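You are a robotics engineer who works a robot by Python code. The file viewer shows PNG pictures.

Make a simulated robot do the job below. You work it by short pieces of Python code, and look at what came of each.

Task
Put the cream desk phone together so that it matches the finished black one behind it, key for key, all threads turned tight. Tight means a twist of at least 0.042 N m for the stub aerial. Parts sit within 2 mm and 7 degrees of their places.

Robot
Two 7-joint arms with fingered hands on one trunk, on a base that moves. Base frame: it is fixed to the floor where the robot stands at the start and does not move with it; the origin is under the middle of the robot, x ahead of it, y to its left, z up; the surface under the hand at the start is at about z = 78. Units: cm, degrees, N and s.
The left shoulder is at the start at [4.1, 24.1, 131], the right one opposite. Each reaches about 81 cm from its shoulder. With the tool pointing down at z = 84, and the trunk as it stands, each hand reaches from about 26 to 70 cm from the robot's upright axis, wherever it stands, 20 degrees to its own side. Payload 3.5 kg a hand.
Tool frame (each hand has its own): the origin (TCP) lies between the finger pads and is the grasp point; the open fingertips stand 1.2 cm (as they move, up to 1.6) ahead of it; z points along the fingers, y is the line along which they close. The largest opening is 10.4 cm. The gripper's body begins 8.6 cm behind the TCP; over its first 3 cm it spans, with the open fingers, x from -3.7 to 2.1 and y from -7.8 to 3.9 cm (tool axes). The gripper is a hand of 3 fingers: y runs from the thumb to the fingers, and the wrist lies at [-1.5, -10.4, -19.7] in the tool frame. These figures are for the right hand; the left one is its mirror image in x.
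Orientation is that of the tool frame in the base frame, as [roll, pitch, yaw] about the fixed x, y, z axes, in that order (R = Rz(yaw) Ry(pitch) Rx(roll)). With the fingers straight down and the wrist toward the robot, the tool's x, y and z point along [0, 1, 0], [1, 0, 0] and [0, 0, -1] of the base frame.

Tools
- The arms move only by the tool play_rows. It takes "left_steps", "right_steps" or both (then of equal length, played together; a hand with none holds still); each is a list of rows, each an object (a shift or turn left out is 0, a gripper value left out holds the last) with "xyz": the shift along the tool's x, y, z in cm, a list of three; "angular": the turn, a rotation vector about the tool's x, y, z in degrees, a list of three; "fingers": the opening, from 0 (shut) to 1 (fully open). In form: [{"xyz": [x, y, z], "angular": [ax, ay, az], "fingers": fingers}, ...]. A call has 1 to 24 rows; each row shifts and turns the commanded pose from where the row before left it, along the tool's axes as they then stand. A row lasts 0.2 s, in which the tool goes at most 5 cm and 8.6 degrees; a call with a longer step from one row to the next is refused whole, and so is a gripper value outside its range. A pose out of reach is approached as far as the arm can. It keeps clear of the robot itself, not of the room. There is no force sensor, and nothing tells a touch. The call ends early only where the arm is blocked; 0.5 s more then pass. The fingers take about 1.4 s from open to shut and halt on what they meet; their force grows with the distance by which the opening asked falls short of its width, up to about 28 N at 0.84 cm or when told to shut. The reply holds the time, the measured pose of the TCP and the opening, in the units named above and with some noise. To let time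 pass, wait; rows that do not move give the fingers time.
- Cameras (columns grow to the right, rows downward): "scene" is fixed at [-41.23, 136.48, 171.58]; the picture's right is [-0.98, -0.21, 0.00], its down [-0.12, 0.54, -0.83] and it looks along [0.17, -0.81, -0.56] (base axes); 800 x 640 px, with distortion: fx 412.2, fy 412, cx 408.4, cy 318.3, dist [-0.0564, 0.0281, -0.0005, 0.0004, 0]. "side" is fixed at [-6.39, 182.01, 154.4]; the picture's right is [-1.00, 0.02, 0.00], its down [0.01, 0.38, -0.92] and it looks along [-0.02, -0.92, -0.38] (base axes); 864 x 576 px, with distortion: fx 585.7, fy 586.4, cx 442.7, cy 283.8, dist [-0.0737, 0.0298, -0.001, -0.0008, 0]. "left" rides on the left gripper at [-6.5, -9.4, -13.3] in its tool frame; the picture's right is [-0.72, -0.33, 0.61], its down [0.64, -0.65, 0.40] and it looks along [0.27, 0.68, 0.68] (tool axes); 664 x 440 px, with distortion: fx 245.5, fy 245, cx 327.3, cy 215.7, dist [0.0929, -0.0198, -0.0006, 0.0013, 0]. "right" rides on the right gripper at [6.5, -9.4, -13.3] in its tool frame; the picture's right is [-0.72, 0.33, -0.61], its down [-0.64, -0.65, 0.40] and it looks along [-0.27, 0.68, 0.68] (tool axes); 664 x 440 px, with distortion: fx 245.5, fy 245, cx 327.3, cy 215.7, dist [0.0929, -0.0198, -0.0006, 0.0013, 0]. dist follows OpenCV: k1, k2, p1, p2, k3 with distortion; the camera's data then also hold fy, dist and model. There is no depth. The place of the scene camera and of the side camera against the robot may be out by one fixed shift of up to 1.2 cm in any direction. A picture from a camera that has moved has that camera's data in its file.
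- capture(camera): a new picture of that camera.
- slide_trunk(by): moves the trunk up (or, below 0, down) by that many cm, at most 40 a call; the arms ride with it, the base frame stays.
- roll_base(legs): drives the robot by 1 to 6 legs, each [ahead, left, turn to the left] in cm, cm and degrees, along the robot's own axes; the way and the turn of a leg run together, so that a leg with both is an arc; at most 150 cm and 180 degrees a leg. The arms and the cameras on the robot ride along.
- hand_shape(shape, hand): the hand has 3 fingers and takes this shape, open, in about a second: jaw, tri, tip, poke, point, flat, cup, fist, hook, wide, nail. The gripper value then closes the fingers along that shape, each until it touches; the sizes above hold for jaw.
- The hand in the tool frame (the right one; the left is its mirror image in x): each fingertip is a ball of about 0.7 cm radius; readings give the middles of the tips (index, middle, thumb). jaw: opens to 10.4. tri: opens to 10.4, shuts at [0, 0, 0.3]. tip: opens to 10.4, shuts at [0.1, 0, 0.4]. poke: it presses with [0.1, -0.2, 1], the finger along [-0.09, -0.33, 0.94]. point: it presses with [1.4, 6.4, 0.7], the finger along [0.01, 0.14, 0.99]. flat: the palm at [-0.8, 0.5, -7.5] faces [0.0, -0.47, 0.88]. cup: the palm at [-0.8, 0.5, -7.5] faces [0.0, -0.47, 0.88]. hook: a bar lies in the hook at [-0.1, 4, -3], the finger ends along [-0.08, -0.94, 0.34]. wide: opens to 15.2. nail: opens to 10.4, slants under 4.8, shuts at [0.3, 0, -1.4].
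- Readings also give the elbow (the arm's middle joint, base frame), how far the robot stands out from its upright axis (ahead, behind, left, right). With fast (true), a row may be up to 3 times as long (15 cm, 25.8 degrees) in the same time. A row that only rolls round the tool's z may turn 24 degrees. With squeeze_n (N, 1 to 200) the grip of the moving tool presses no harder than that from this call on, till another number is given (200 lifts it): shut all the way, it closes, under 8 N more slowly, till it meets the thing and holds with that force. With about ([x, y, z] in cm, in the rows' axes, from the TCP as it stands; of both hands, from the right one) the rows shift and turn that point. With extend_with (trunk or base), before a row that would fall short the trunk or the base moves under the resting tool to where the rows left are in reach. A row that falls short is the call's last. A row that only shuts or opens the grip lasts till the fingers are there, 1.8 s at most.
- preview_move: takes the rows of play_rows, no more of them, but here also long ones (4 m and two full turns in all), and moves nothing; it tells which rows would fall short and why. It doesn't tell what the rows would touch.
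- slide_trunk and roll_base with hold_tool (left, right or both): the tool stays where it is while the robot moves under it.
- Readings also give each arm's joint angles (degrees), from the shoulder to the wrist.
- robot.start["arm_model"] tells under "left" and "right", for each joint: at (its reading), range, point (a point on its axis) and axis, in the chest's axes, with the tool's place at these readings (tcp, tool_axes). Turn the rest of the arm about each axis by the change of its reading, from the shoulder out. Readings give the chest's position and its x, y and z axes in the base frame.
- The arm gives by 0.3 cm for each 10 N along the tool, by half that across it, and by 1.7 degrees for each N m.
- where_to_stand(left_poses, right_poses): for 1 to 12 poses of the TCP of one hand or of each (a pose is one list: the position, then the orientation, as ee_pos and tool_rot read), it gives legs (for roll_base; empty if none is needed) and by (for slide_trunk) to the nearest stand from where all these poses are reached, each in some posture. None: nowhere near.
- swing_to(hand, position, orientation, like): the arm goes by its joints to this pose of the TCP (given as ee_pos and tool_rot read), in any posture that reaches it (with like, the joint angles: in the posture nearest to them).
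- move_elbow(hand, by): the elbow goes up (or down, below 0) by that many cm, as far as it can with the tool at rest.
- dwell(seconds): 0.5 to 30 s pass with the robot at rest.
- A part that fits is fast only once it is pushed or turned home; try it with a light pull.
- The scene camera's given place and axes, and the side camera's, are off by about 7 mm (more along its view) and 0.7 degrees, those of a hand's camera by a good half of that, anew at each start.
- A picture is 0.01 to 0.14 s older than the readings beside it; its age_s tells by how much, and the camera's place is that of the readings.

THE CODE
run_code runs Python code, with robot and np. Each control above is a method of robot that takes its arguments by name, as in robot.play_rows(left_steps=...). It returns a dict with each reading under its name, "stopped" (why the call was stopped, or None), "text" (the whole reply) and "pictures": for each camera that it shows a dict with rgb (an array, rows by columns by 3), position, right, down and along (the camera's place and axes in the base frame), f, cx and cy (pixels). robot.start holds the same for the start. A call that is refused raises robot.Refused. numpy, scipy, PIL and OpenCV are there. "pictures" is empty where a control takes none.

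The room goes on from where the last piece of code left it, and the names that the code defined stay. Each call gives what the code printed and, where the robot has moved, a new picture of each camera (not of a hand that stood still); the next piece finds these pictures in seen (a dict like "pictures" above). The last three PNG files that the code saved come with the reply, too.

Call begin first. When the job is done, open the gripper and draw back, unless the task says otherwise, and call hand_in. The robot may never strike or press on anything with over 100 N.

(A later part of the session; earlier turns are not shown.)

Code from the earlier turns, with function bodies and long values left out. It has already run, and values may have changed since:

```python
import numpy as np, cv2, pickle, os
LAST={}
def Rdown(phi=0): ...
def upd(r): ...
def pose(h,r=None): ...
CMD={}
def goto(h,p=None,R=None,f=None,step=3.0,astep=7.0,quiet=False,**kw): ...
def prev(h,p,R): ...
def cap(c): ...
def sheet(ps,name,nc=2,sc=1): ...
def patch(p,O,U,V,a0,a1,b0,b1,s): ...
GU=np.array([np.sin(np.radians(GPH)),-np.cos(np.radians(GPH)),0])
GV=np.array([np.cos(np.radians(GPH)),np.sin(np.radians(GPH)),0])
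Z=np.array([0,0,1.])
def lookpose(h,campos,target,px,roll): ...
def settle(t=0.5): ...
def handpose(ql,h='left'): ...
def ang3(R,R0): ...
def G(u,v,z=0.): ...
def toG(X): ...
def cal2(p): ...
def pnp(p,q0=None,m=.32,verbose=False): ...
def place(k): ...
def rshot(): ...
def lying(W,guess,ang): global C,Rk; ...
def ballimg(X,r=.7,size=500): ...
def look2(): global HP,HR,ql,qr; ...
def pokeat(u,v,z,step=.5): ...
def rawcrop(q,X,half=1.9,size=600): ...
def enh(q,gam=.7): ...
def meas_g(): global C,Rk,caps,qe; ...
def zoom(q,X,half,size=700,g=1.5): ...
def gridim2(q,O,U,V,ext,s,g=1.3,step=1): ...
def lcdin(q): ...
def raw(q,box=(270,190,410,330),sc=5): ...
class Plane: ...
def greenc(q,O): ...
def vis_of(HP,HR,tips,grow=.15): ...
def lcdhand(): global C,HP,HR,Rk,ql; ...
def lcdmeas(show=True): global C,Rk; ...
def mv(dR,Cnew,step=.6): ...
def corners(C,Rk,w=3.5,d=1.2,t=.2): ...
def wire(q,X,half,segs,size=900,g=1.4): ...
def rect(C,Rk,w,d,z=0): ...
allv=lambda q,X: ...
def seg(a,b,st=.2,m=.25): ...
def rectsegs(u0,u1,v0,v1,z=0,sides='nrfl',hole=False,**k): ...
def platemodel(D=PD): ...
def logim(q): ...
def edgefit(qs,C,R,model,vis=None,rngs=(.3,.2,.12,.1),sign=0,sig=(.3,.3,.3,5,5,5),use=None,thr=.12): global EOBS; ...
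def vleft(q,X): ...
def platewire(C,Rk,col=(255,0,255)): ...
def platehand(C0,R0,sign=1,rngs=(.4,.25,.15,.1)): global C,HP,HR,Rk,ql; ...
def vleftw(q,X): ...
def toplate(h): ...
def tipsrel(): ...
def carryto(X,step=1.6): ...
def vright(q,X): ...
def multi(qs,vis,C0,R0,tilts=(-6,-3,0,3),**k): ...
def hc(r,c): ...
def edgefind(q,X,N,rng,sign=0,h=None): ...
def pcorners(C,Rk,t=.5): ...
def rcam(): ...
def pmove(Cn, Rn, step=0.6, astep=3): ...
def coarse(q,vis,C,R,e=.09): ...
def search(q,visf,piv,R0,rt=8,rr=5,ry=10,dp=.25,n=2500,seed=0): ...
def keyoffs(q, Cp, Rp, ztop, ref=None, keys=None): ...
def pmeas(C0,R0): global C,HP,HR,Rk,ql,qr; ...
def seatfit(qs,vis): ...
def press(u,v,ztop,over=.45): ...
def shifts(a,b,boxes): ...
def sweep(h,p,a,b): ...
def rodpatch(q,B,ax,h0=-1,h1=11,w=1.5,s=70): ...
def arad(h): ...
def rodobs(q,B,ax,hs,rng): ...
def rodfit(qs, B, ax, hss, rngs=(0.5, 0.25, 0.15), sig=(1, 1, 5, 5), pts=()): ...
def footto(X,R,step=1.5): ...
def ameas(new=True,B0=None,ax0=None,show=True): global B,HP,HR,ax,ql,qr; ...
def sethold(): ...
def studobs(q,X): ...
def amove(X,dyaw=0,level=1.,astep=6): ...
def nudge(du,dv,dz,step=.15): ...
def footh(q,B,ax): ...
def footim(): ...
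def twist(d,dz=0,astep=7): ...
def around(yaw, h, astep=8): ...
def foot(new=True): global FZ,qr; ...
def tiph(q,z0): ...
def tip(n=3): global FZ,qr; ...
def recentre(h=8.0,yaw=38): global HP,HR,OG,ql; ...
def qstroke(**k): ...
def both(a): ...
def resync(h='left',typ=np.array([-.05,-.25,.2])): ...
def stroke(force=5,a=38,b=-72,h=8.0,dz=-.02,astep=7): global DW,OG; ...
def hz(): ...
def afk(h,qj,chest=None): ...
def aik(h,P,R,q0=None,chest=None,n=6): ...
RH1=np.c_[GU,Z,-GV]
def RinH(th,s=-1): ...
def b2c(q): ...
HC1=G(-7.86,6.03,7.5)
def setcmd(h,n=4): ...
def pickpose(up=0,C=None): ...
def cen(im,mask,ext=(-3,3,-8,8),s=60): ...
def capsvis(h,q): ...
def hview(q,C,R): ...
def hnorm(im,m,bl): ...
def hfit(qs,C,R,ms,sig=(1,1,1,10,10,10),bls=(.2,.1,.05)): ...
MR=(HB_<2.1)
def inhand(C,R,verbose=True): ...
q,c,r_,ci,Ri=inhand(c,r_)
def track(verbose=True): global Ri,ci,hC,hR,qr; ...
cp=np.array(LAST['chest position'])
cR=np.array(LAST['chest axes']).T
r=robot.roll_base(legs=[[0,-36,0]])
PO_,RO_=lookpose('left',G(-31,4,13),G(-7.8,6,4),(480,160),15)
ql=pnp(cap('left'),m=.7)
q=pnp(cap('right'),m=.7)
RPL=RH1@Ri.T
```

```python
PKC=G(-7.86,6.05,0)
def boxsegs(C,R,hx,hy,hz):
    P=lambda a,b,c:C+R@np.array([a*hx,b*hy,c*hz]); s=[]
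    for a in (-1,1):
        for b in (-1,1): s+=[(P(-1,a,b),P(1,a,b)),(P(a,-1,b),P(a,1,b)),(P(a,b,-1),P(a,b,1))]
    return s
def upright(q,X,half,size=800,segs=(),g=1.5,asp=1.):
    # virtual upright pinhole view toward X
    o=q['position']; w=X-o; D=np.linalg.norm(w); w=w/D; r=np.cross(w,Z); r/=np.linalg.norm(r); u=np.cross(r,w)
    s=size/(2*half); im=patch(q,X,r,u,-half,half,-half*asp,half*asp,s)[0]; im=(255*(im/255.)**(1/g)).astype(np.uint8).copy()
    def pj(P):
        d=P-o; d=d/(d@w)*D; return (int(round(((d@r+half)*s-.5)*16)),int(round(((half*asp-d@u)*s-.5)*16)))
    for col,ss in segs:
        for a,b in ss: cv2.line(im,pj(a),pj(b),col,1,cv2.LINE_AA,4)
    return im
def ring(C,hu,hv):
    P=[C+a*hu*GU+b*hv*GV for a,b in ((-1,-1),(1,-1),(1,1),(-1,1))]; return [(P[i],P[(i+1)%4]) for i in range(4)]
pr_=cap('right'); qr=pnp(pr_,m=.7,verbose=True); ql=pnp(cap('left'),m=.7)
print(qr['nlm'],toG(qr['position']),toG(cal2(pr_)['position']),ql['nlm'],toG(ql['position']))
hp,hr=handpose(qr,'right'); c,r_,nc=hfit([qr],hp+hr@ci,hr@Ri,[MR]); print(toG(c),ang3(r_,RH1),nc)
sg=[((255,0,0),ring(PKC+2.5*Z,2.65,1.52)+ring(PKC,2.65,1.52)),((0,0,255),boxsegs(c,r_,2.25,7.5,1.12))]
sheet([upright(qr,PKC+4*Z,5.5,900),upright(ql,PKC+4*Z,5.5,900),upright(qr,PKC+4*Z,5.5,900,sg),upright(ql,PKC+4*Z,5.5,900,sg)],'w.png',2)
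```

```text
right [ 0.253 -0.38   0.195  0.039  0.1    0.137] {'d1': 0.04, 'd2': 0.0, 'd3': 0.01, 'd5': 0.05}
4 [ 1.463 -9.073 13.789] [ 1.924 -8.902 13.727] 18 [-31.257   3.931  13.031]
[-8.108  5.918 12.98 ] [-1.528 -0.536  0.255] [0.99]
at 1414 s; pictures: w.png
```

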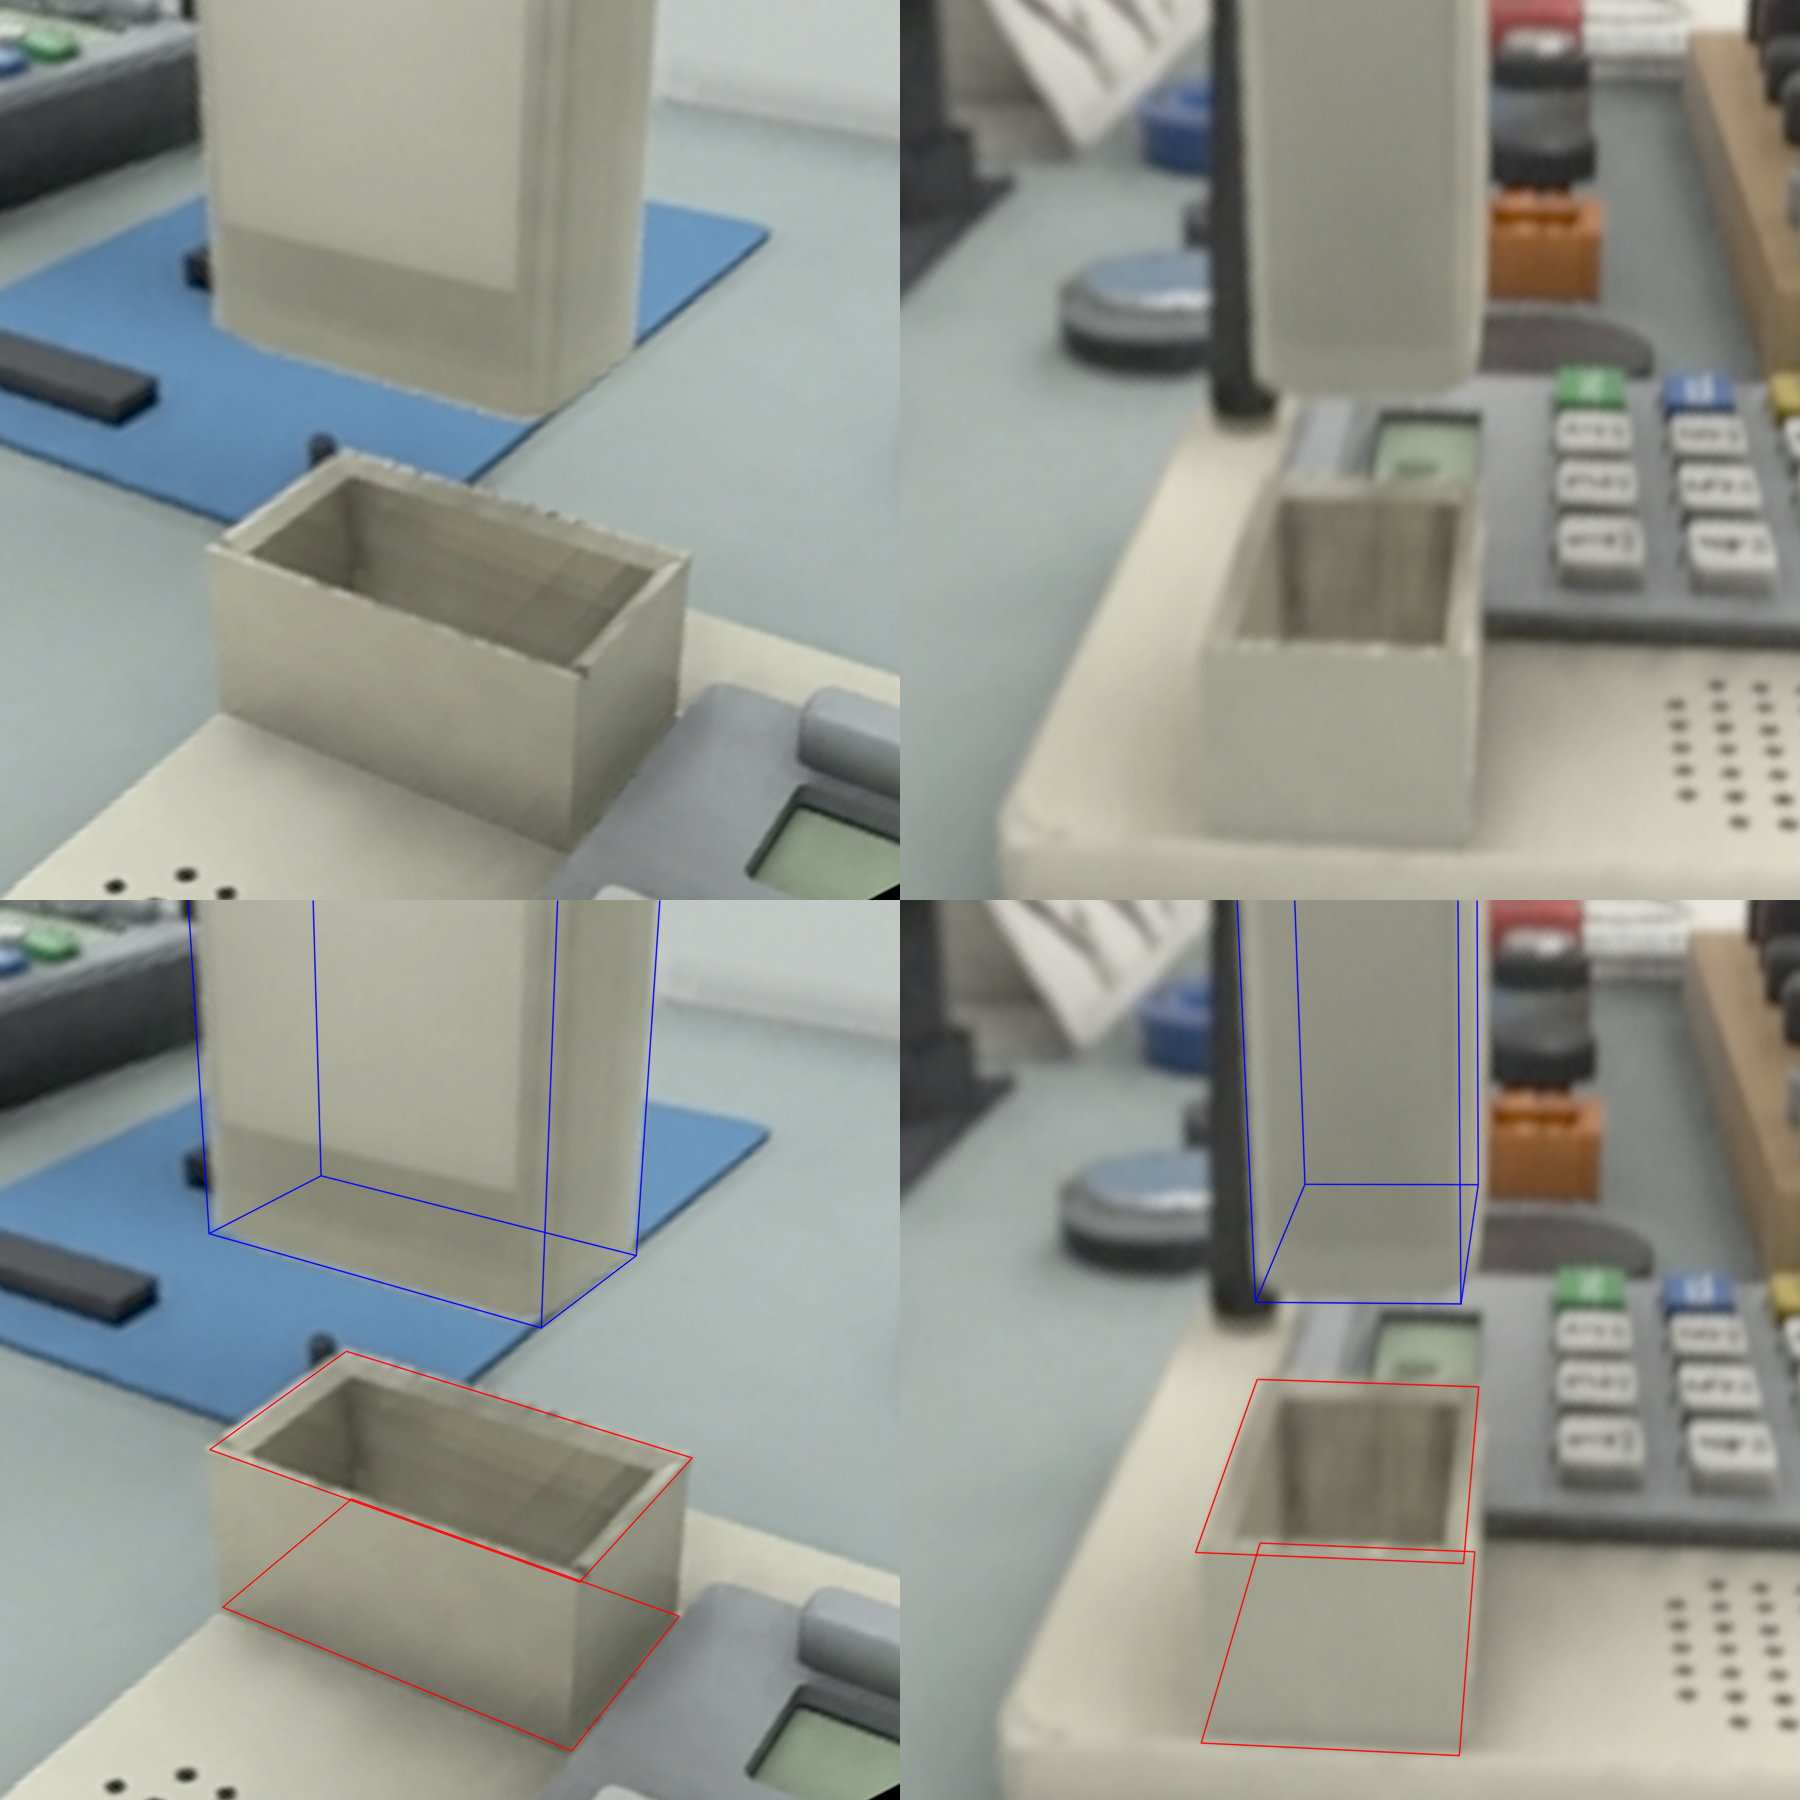

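```python
def hmeas(show=True,zc=3.):
    global qr,ql,hC,hR,ci,Ri
    settle(); p=cap('right'); q0=cal2(p)
    qr=pnp(p,m=.7)
    if qr.get('nlm',0)<3: 
        qr=dict(q0); qr['position']=q0['position']+QOFF; qr['nlm']=0
    hp,hr=handpose(qr,'right'); hC,hR,nc=hfit([qr],hp+hr@ci,hr@Ri,[MR]); ci,Ri=hr.T@(hC-hp),hr.T@hR
    ql=pnp(cap('left'),m=.7)
    print('foot',toG(hC-7.5*hR[:,1]).round(2),'rot',ang3(hR,RH1).round(1),nc,'nlm',qr['nlm'],'corr',(qr['position']-q0['position']).round(2),'in hand',ci.round(2),ang3(Ri,RinH(20).T).round(1),'tcp err',(pose('right')[0]-CMD['right'][0]).round(2),'left cam',toG(ql['position']).round(2))
    if show:
        sg=[((255,0,0),ring(PKC+2.5*Z,2.65,1.52)+ring(PKC,2.65,1.52)),((0,0,255),boxsegs(hC,hR,2.25,7.5,1.12))]
        sheet([upright(qr,PKC+zc*Z,4.5,900,asp=.9),upright(ql,PKC+zc*Z,4.5,900,asp=.9),upright(qr,PKC+zc*Z,4.5,900,sg,asp=.9),upright(ql,PKC+zc*Z,4.5,900,sg,asp=.9)],'w.png',2)
QOFF=qr['position']-cal2(pr_)['position']
def hmove(foot,rot=True,step=.6):
    P0,R0=CMD['right']; f0=hC-7.5*hR[:,1]; dR=RH1@hR.T if rot else np.eye(3)
    off=ci-7.5*Ri[:,1]; X=P0+R0@off+(foot-f0); R1=dR@R0
    goto('right',X-R1@off,R1,step=step,quiet=True)
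hC,hR=c,r_
hmove(G(-7.86,5.97,3.2)); hmeas()
```

```text
foot [-7.73  5.82  3.34] rot [-0.9 -0.5  0.4] [0.99] nlm 7 corr [-0.33  0.31  0.25] in hand [1.39 0.1  0.89] [-0.1 -1.3  1.5] tcp err [-0.04  0.18  0.05] left cam [-31.27   3.94  13.05]
at 1416 s; pictures: scene, right, side, w.png
```

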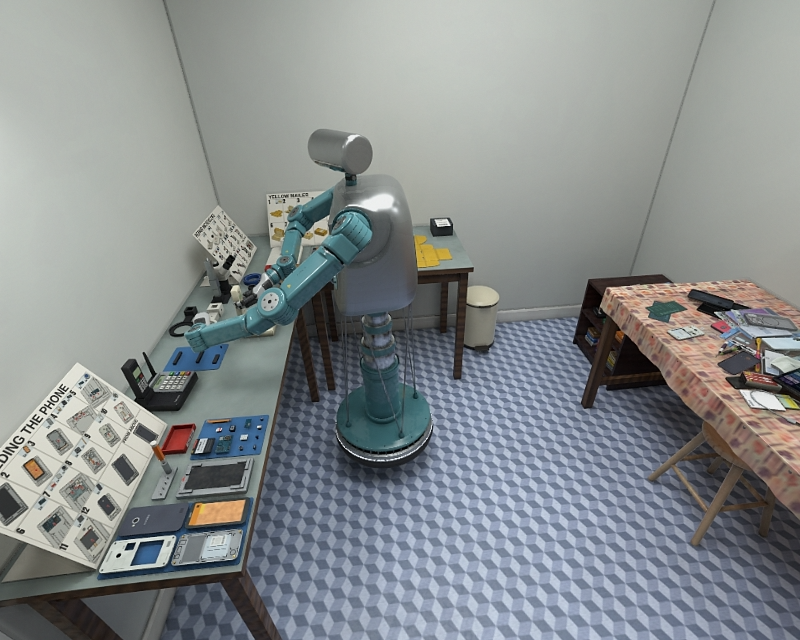

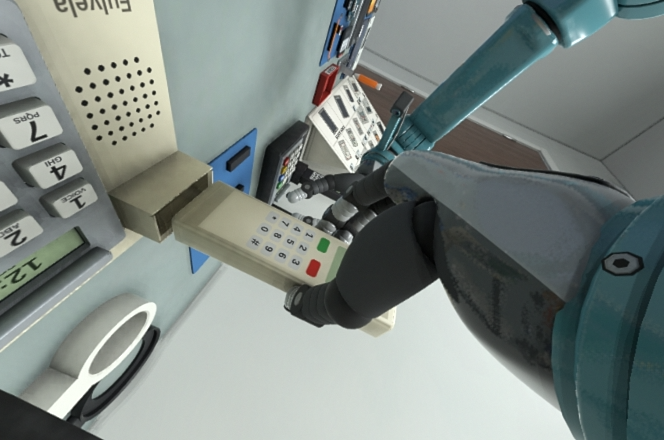

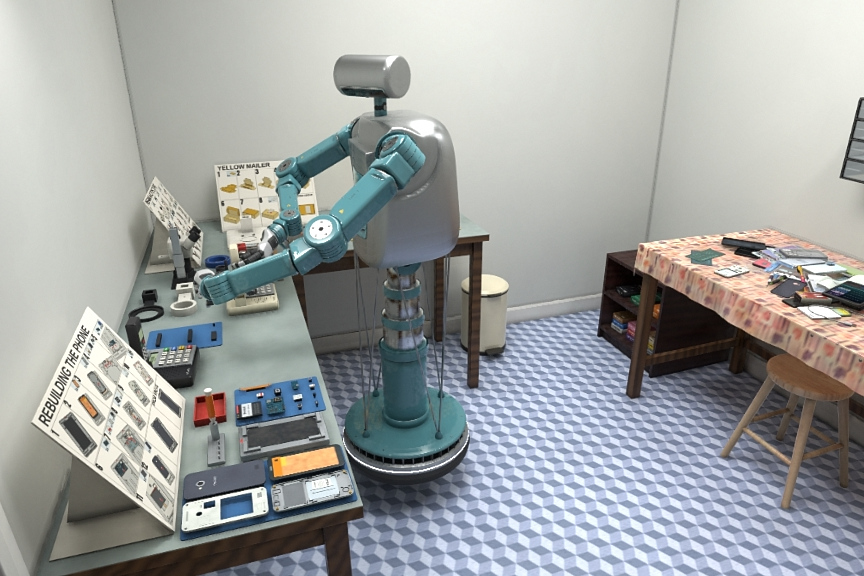

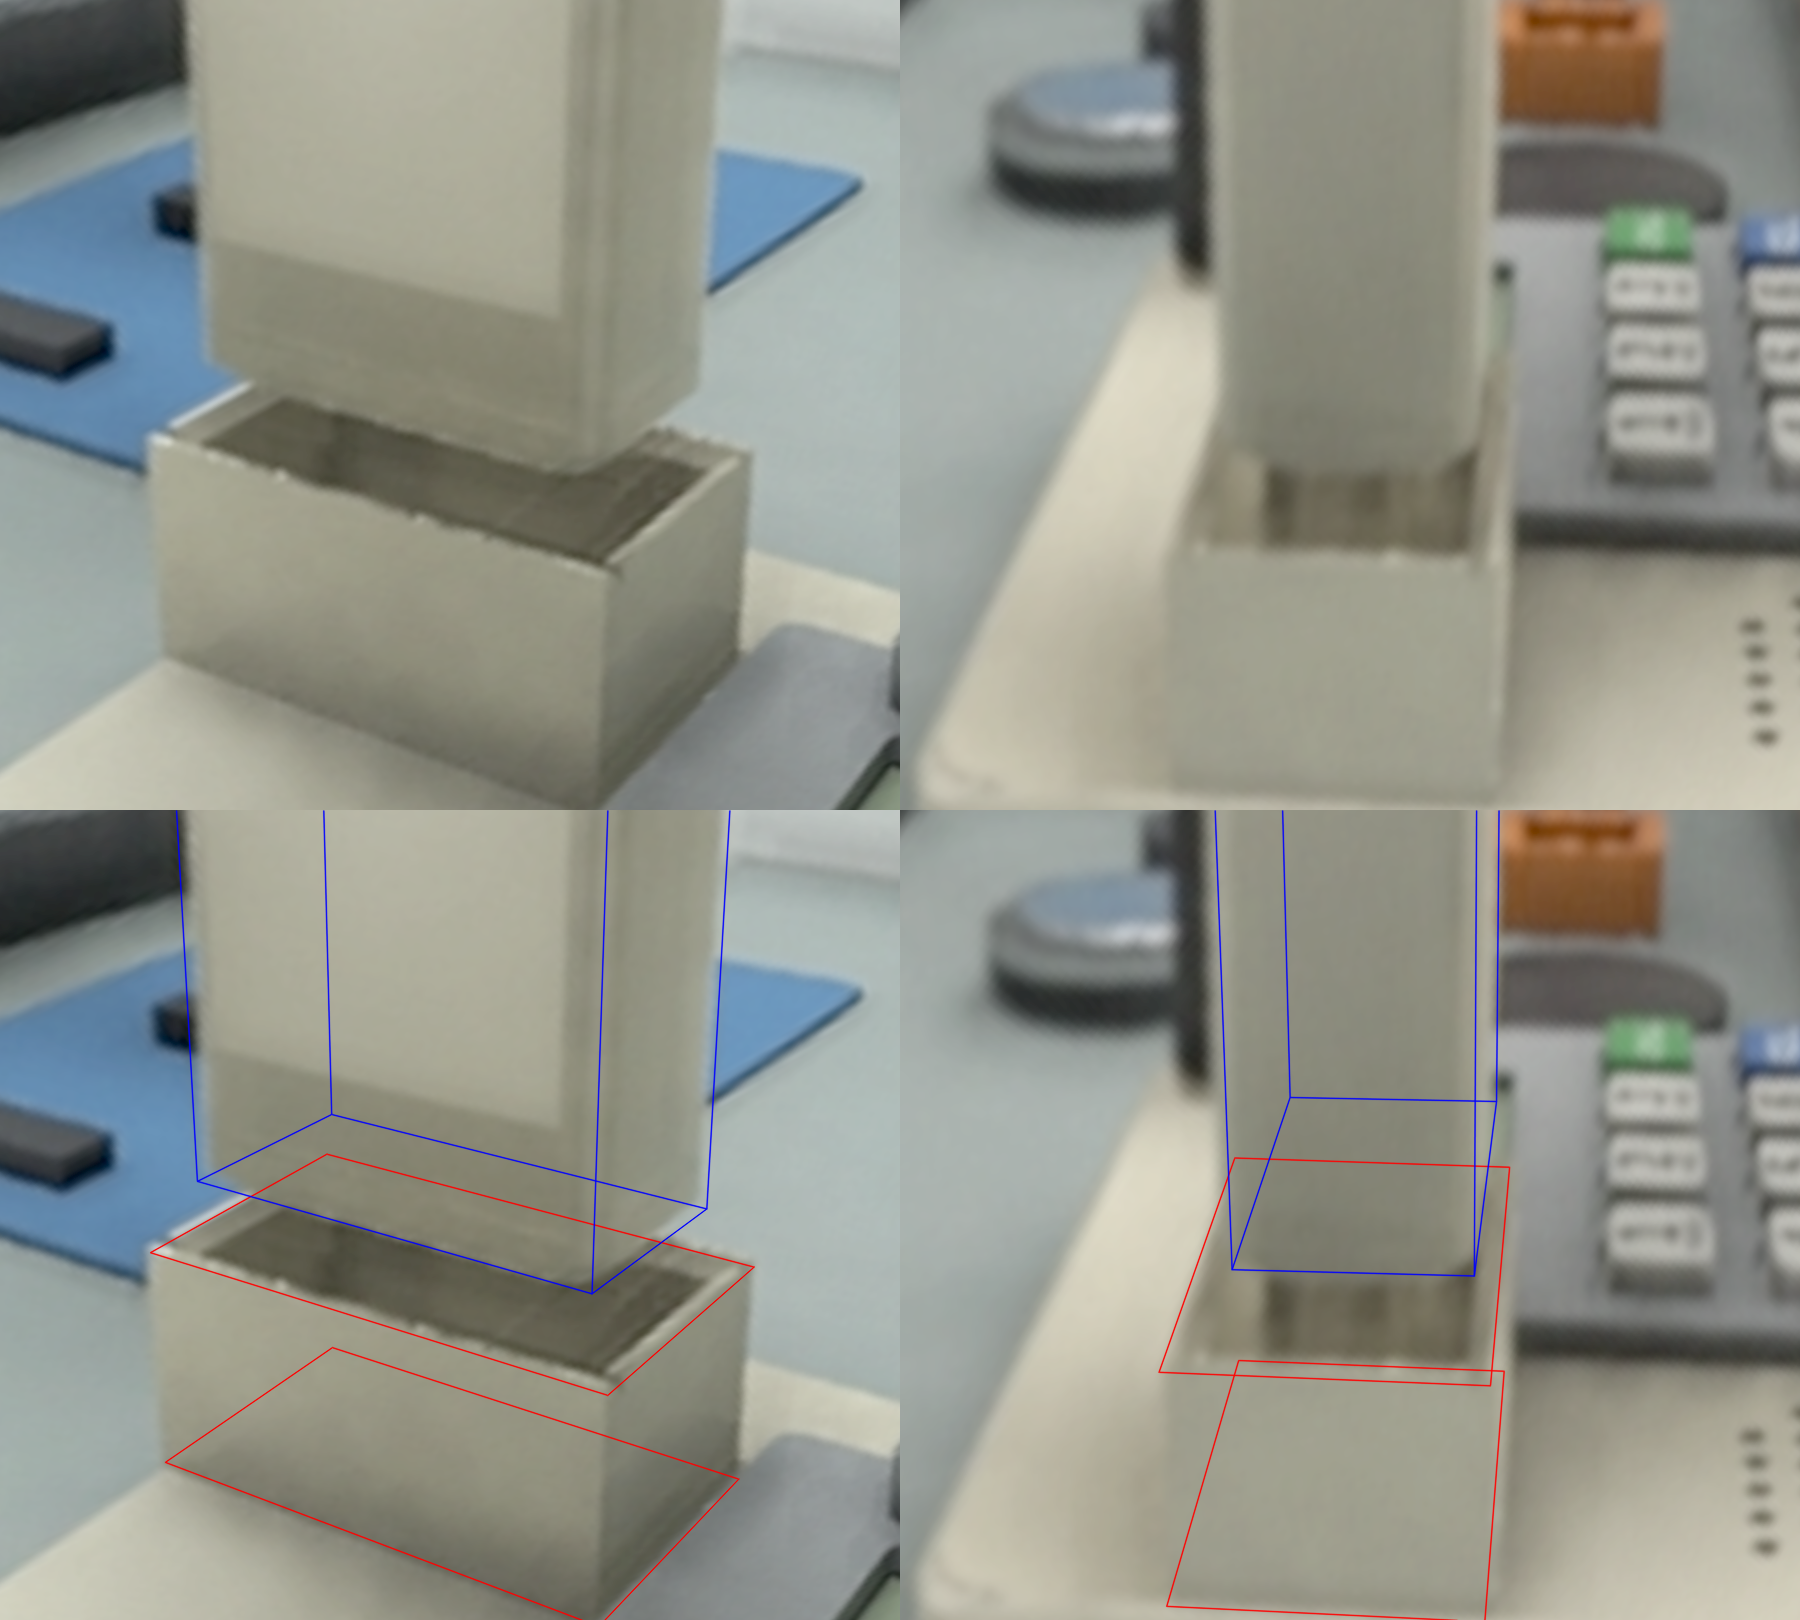

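```python
def rn(du,dv,dz,step=.2): goto('right',CMD['right'][0]+du*GU+dv*GV+[0,0,dz],step=step,quiet=True)
rn(-.04,.09,-.5); hmeas(False)
rn(0,0,-.8); hmeas(zc=2.5)
```

```text
foot [-7.66  5.73  2.87] rot [-1.4 -1.2  0.5] [0.99] nlm 8 corr [-0.33  0.36  0.26] in hand [1.43 0.02 0.8 ] [-0.6 -2.   1.6] tcp err [-0.1   0.05 -0.03] left cam [-31.26   3.94  13.05]
foot [-7.55  5.6   2.12] rot [-2.1 -1.8  0.4] [0.99] nlm 9 corr [-0.32  0.32  0.27] in hand [ 1.48 -0.07  0.71] [-1.2 -2.6  1.5] tcp err [ 0.05  0.23 -0.07] left cam [-31.26   3.93  13.04]
at 1419 s; pictures: scene, right, side, w.png
```

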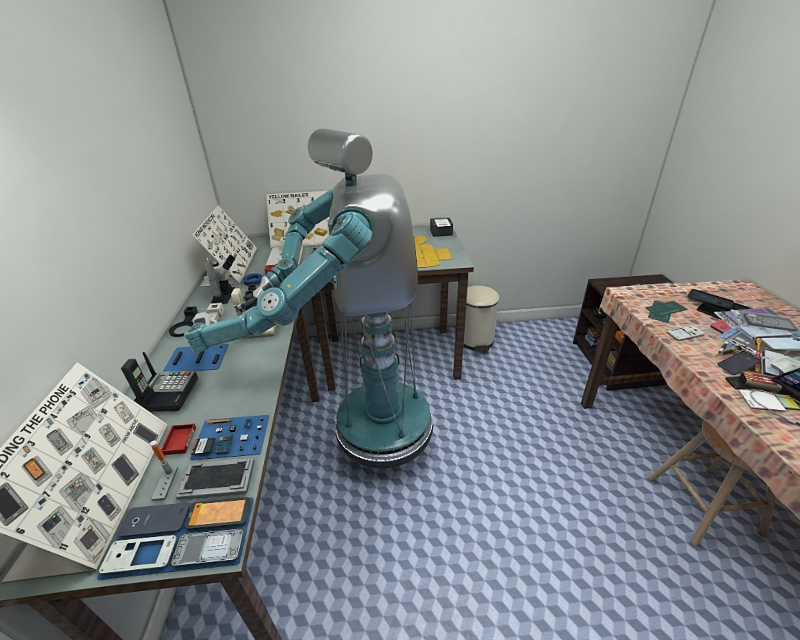

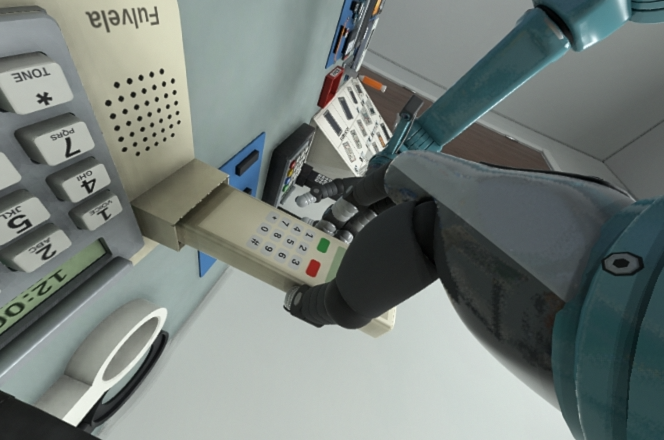

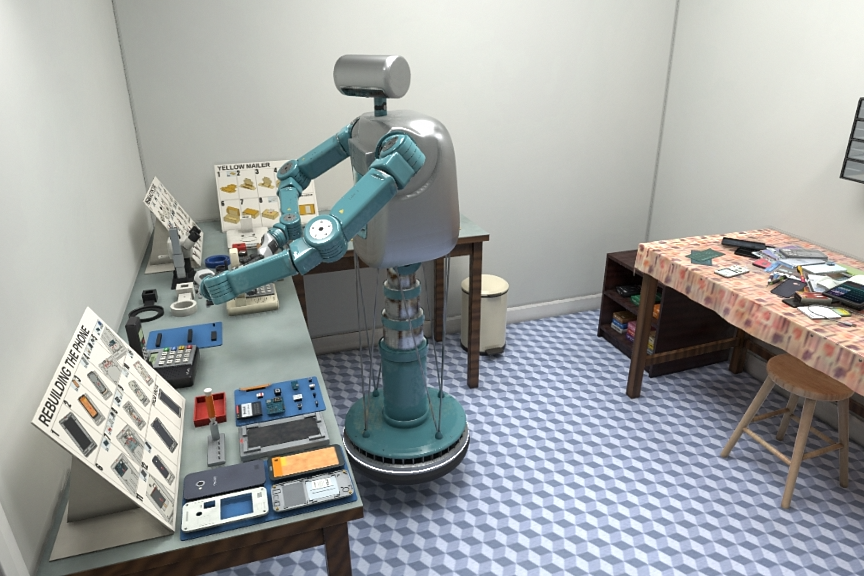

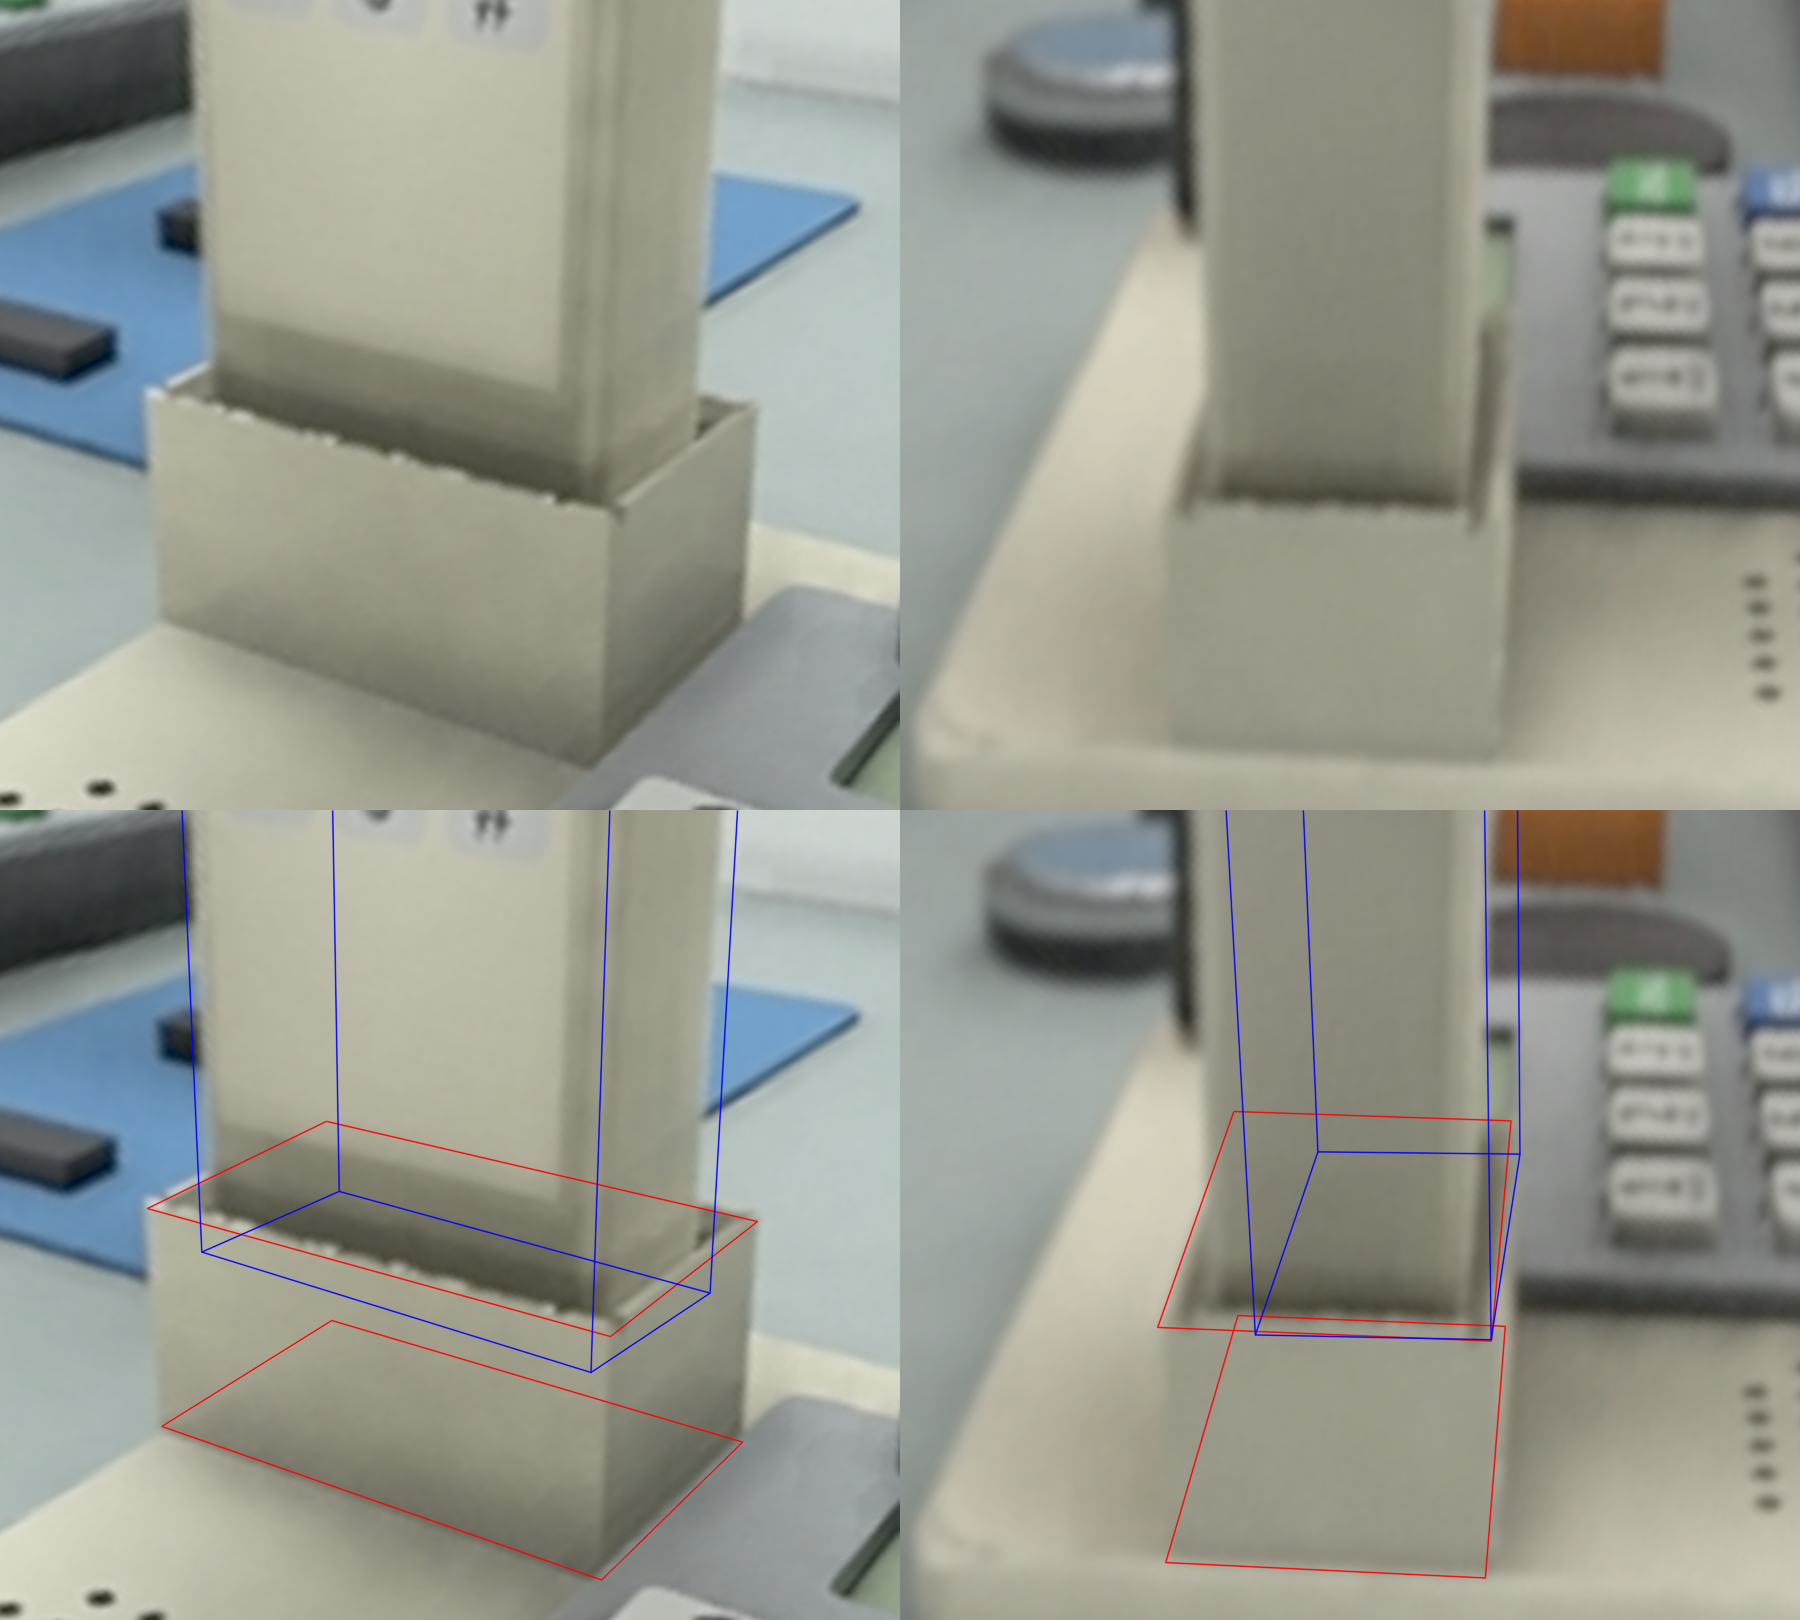

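```python
print(np.linalg.svd(Ri)[1])
def orth(R): u,s,vt=np.linalg.svd(R); return u@vt
_hfit=hfit
def hfit(qs,C,R,ms,**k): return _hfit(qs,C,orth(R),ms,**k)
hmeas(False)
rn(0,0,-.8); hmeas(False)
rn(0,0,-.7); hmeas(zc=2.5)
```

```text
[1.009 0.99  0.972]
foot [-7.88  6.04  2.  ] rot [-0.4 -0.2 -0.2] [0.99] nlm 9 corr [-0.32  0.31  0.27] in hand [1.37 0.13 0.93] [ 0.4 -0.9  1. ] tcp err [ 0.06  0.23 -0.06] left cam [-31.26   3.93  13.04]
foot [-7.89  6.03  1.14] rot [-0.1  0.  -0.2] [0.99] nlm 14 corr [-0.32  0.3   0.21] in hand [1.36 0.12 0.94] [ 0.8 -0.8  1.1] tcp err [-0.04  0.14 -0.03] left cam [-31.26   3.93  13.03]
foot [-7.87  6.02  0.42] rot [ 0.2  0.  -0.1] [0.99] nlm 14 corr [-0.38  0.3   0.18] in hand [1.36 0.11 0.94] [ 1.1 -0.8  1.2] tcp err [-0.12  0.15 -0.1 ] left cam [-31.28   3.95  13.05]
at 1423 s; pictures: scene, right, side, w.png
```

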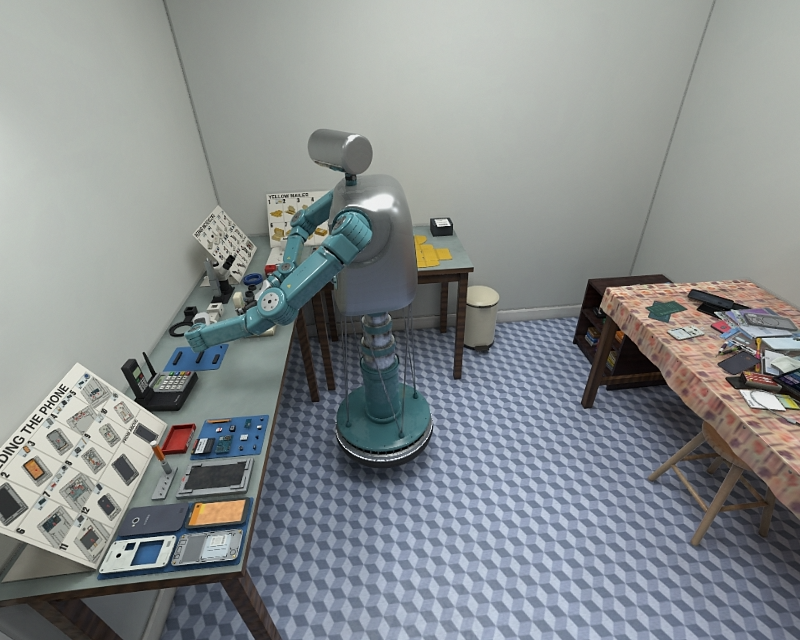

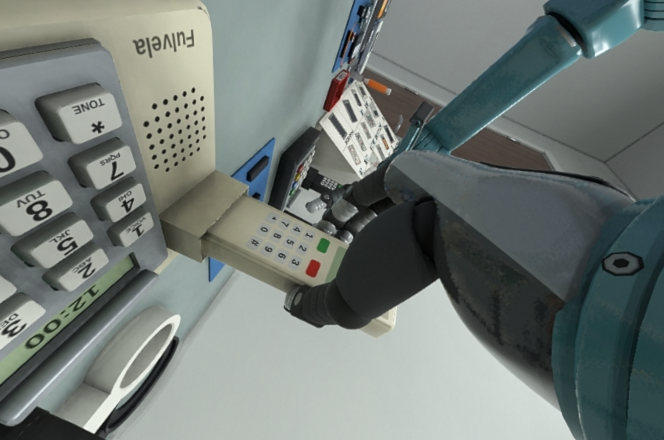

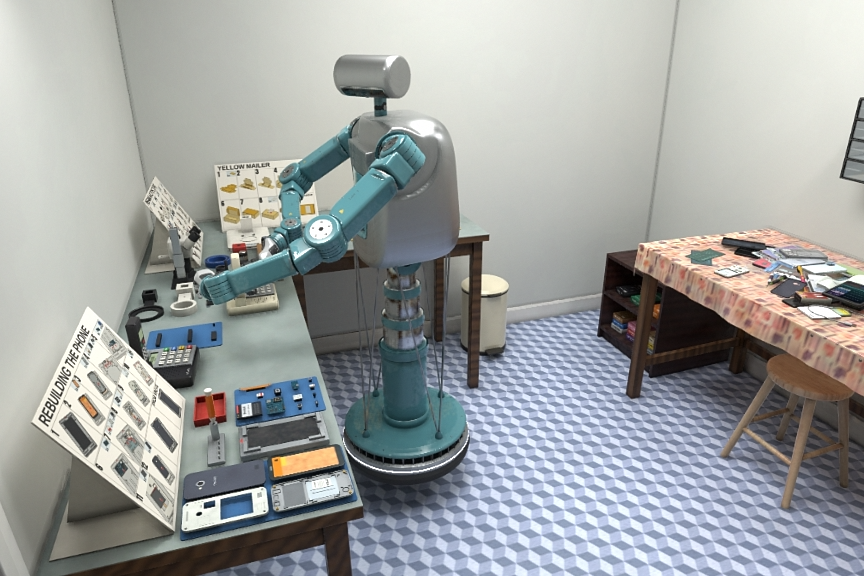

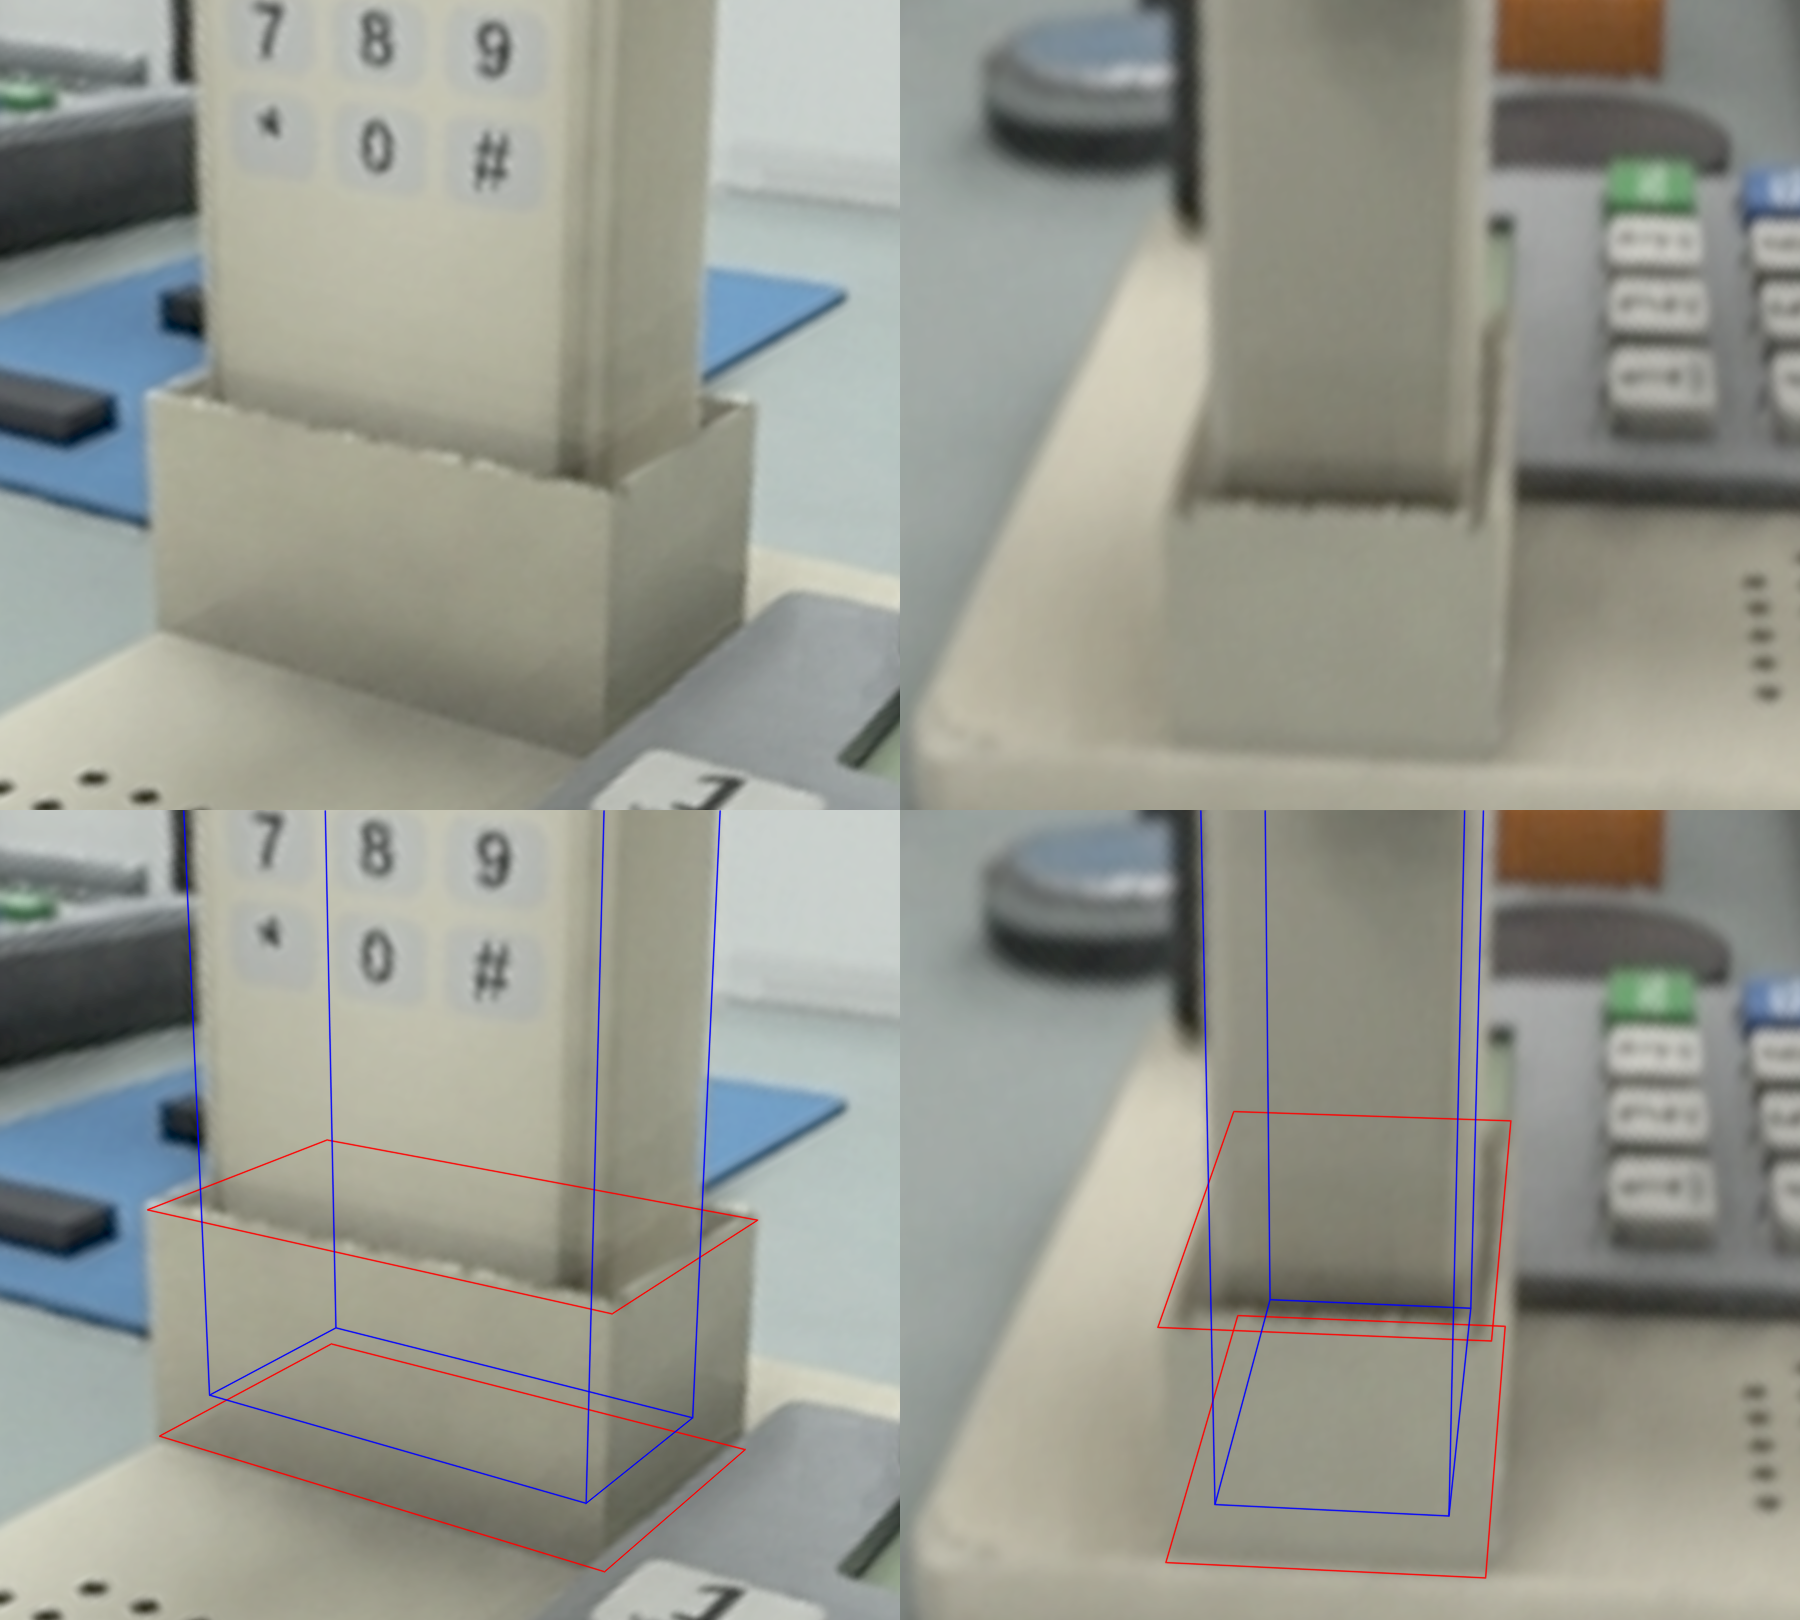

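```python
rn(0,0,-.35,step=.15); hmeas(False)
rn(0,0,-.2,step=.1); hmeas(False); print(LAST['right_fingertips'])
rn(0,0,-.2,step=.1); hmeas(False); print(LAST['right_fingertips'])
```

```text
foot [-7.9   6.03  0.08] rot [-0.2  0.3  0.3] [0.99] nlm 15 corr [-0.35  0.38  0.18] in hand [1.33 0.11 0.95] [ 0.7 -0.5  1.6] tcp err [-0.07  0.21 -0.17] left cam [-31.26   3.94  13.03]
foot [-7.9   6.01  0.09] rot [-0.4  0.4  0.2] [0.99] nlm 10 corr [-0.34  0.34  0.25] in hand [1.28 0.11 0.94] [ 0.4 -0.4  1.6] tcp err [-0.01  0.27  0.02] left cam [-31.29   3.92  13.07]
[[0.63, 2.69, 0.43], [-1.11, 2.78, 0.33], [-0.1, -2.89, 0.39]]
foot [-7.91  6.09  0.05] rot [-0.4  0.3  0.3] [0.99] nlm 5 corr [-0.32  0.44  0.23] in hand [1.22 0.08 0.91] [ 0.  -0.4  1.7] tcp err [-0.19  0.25  0.19] left cam [-31.23   3.88  13.03]
[[0.67, 2.59, 0.36], [-1.08, 2.81, 0.29], [-0.1, -2.89, 0.39]]
at 1427 s; pictures: scene, right, side
```

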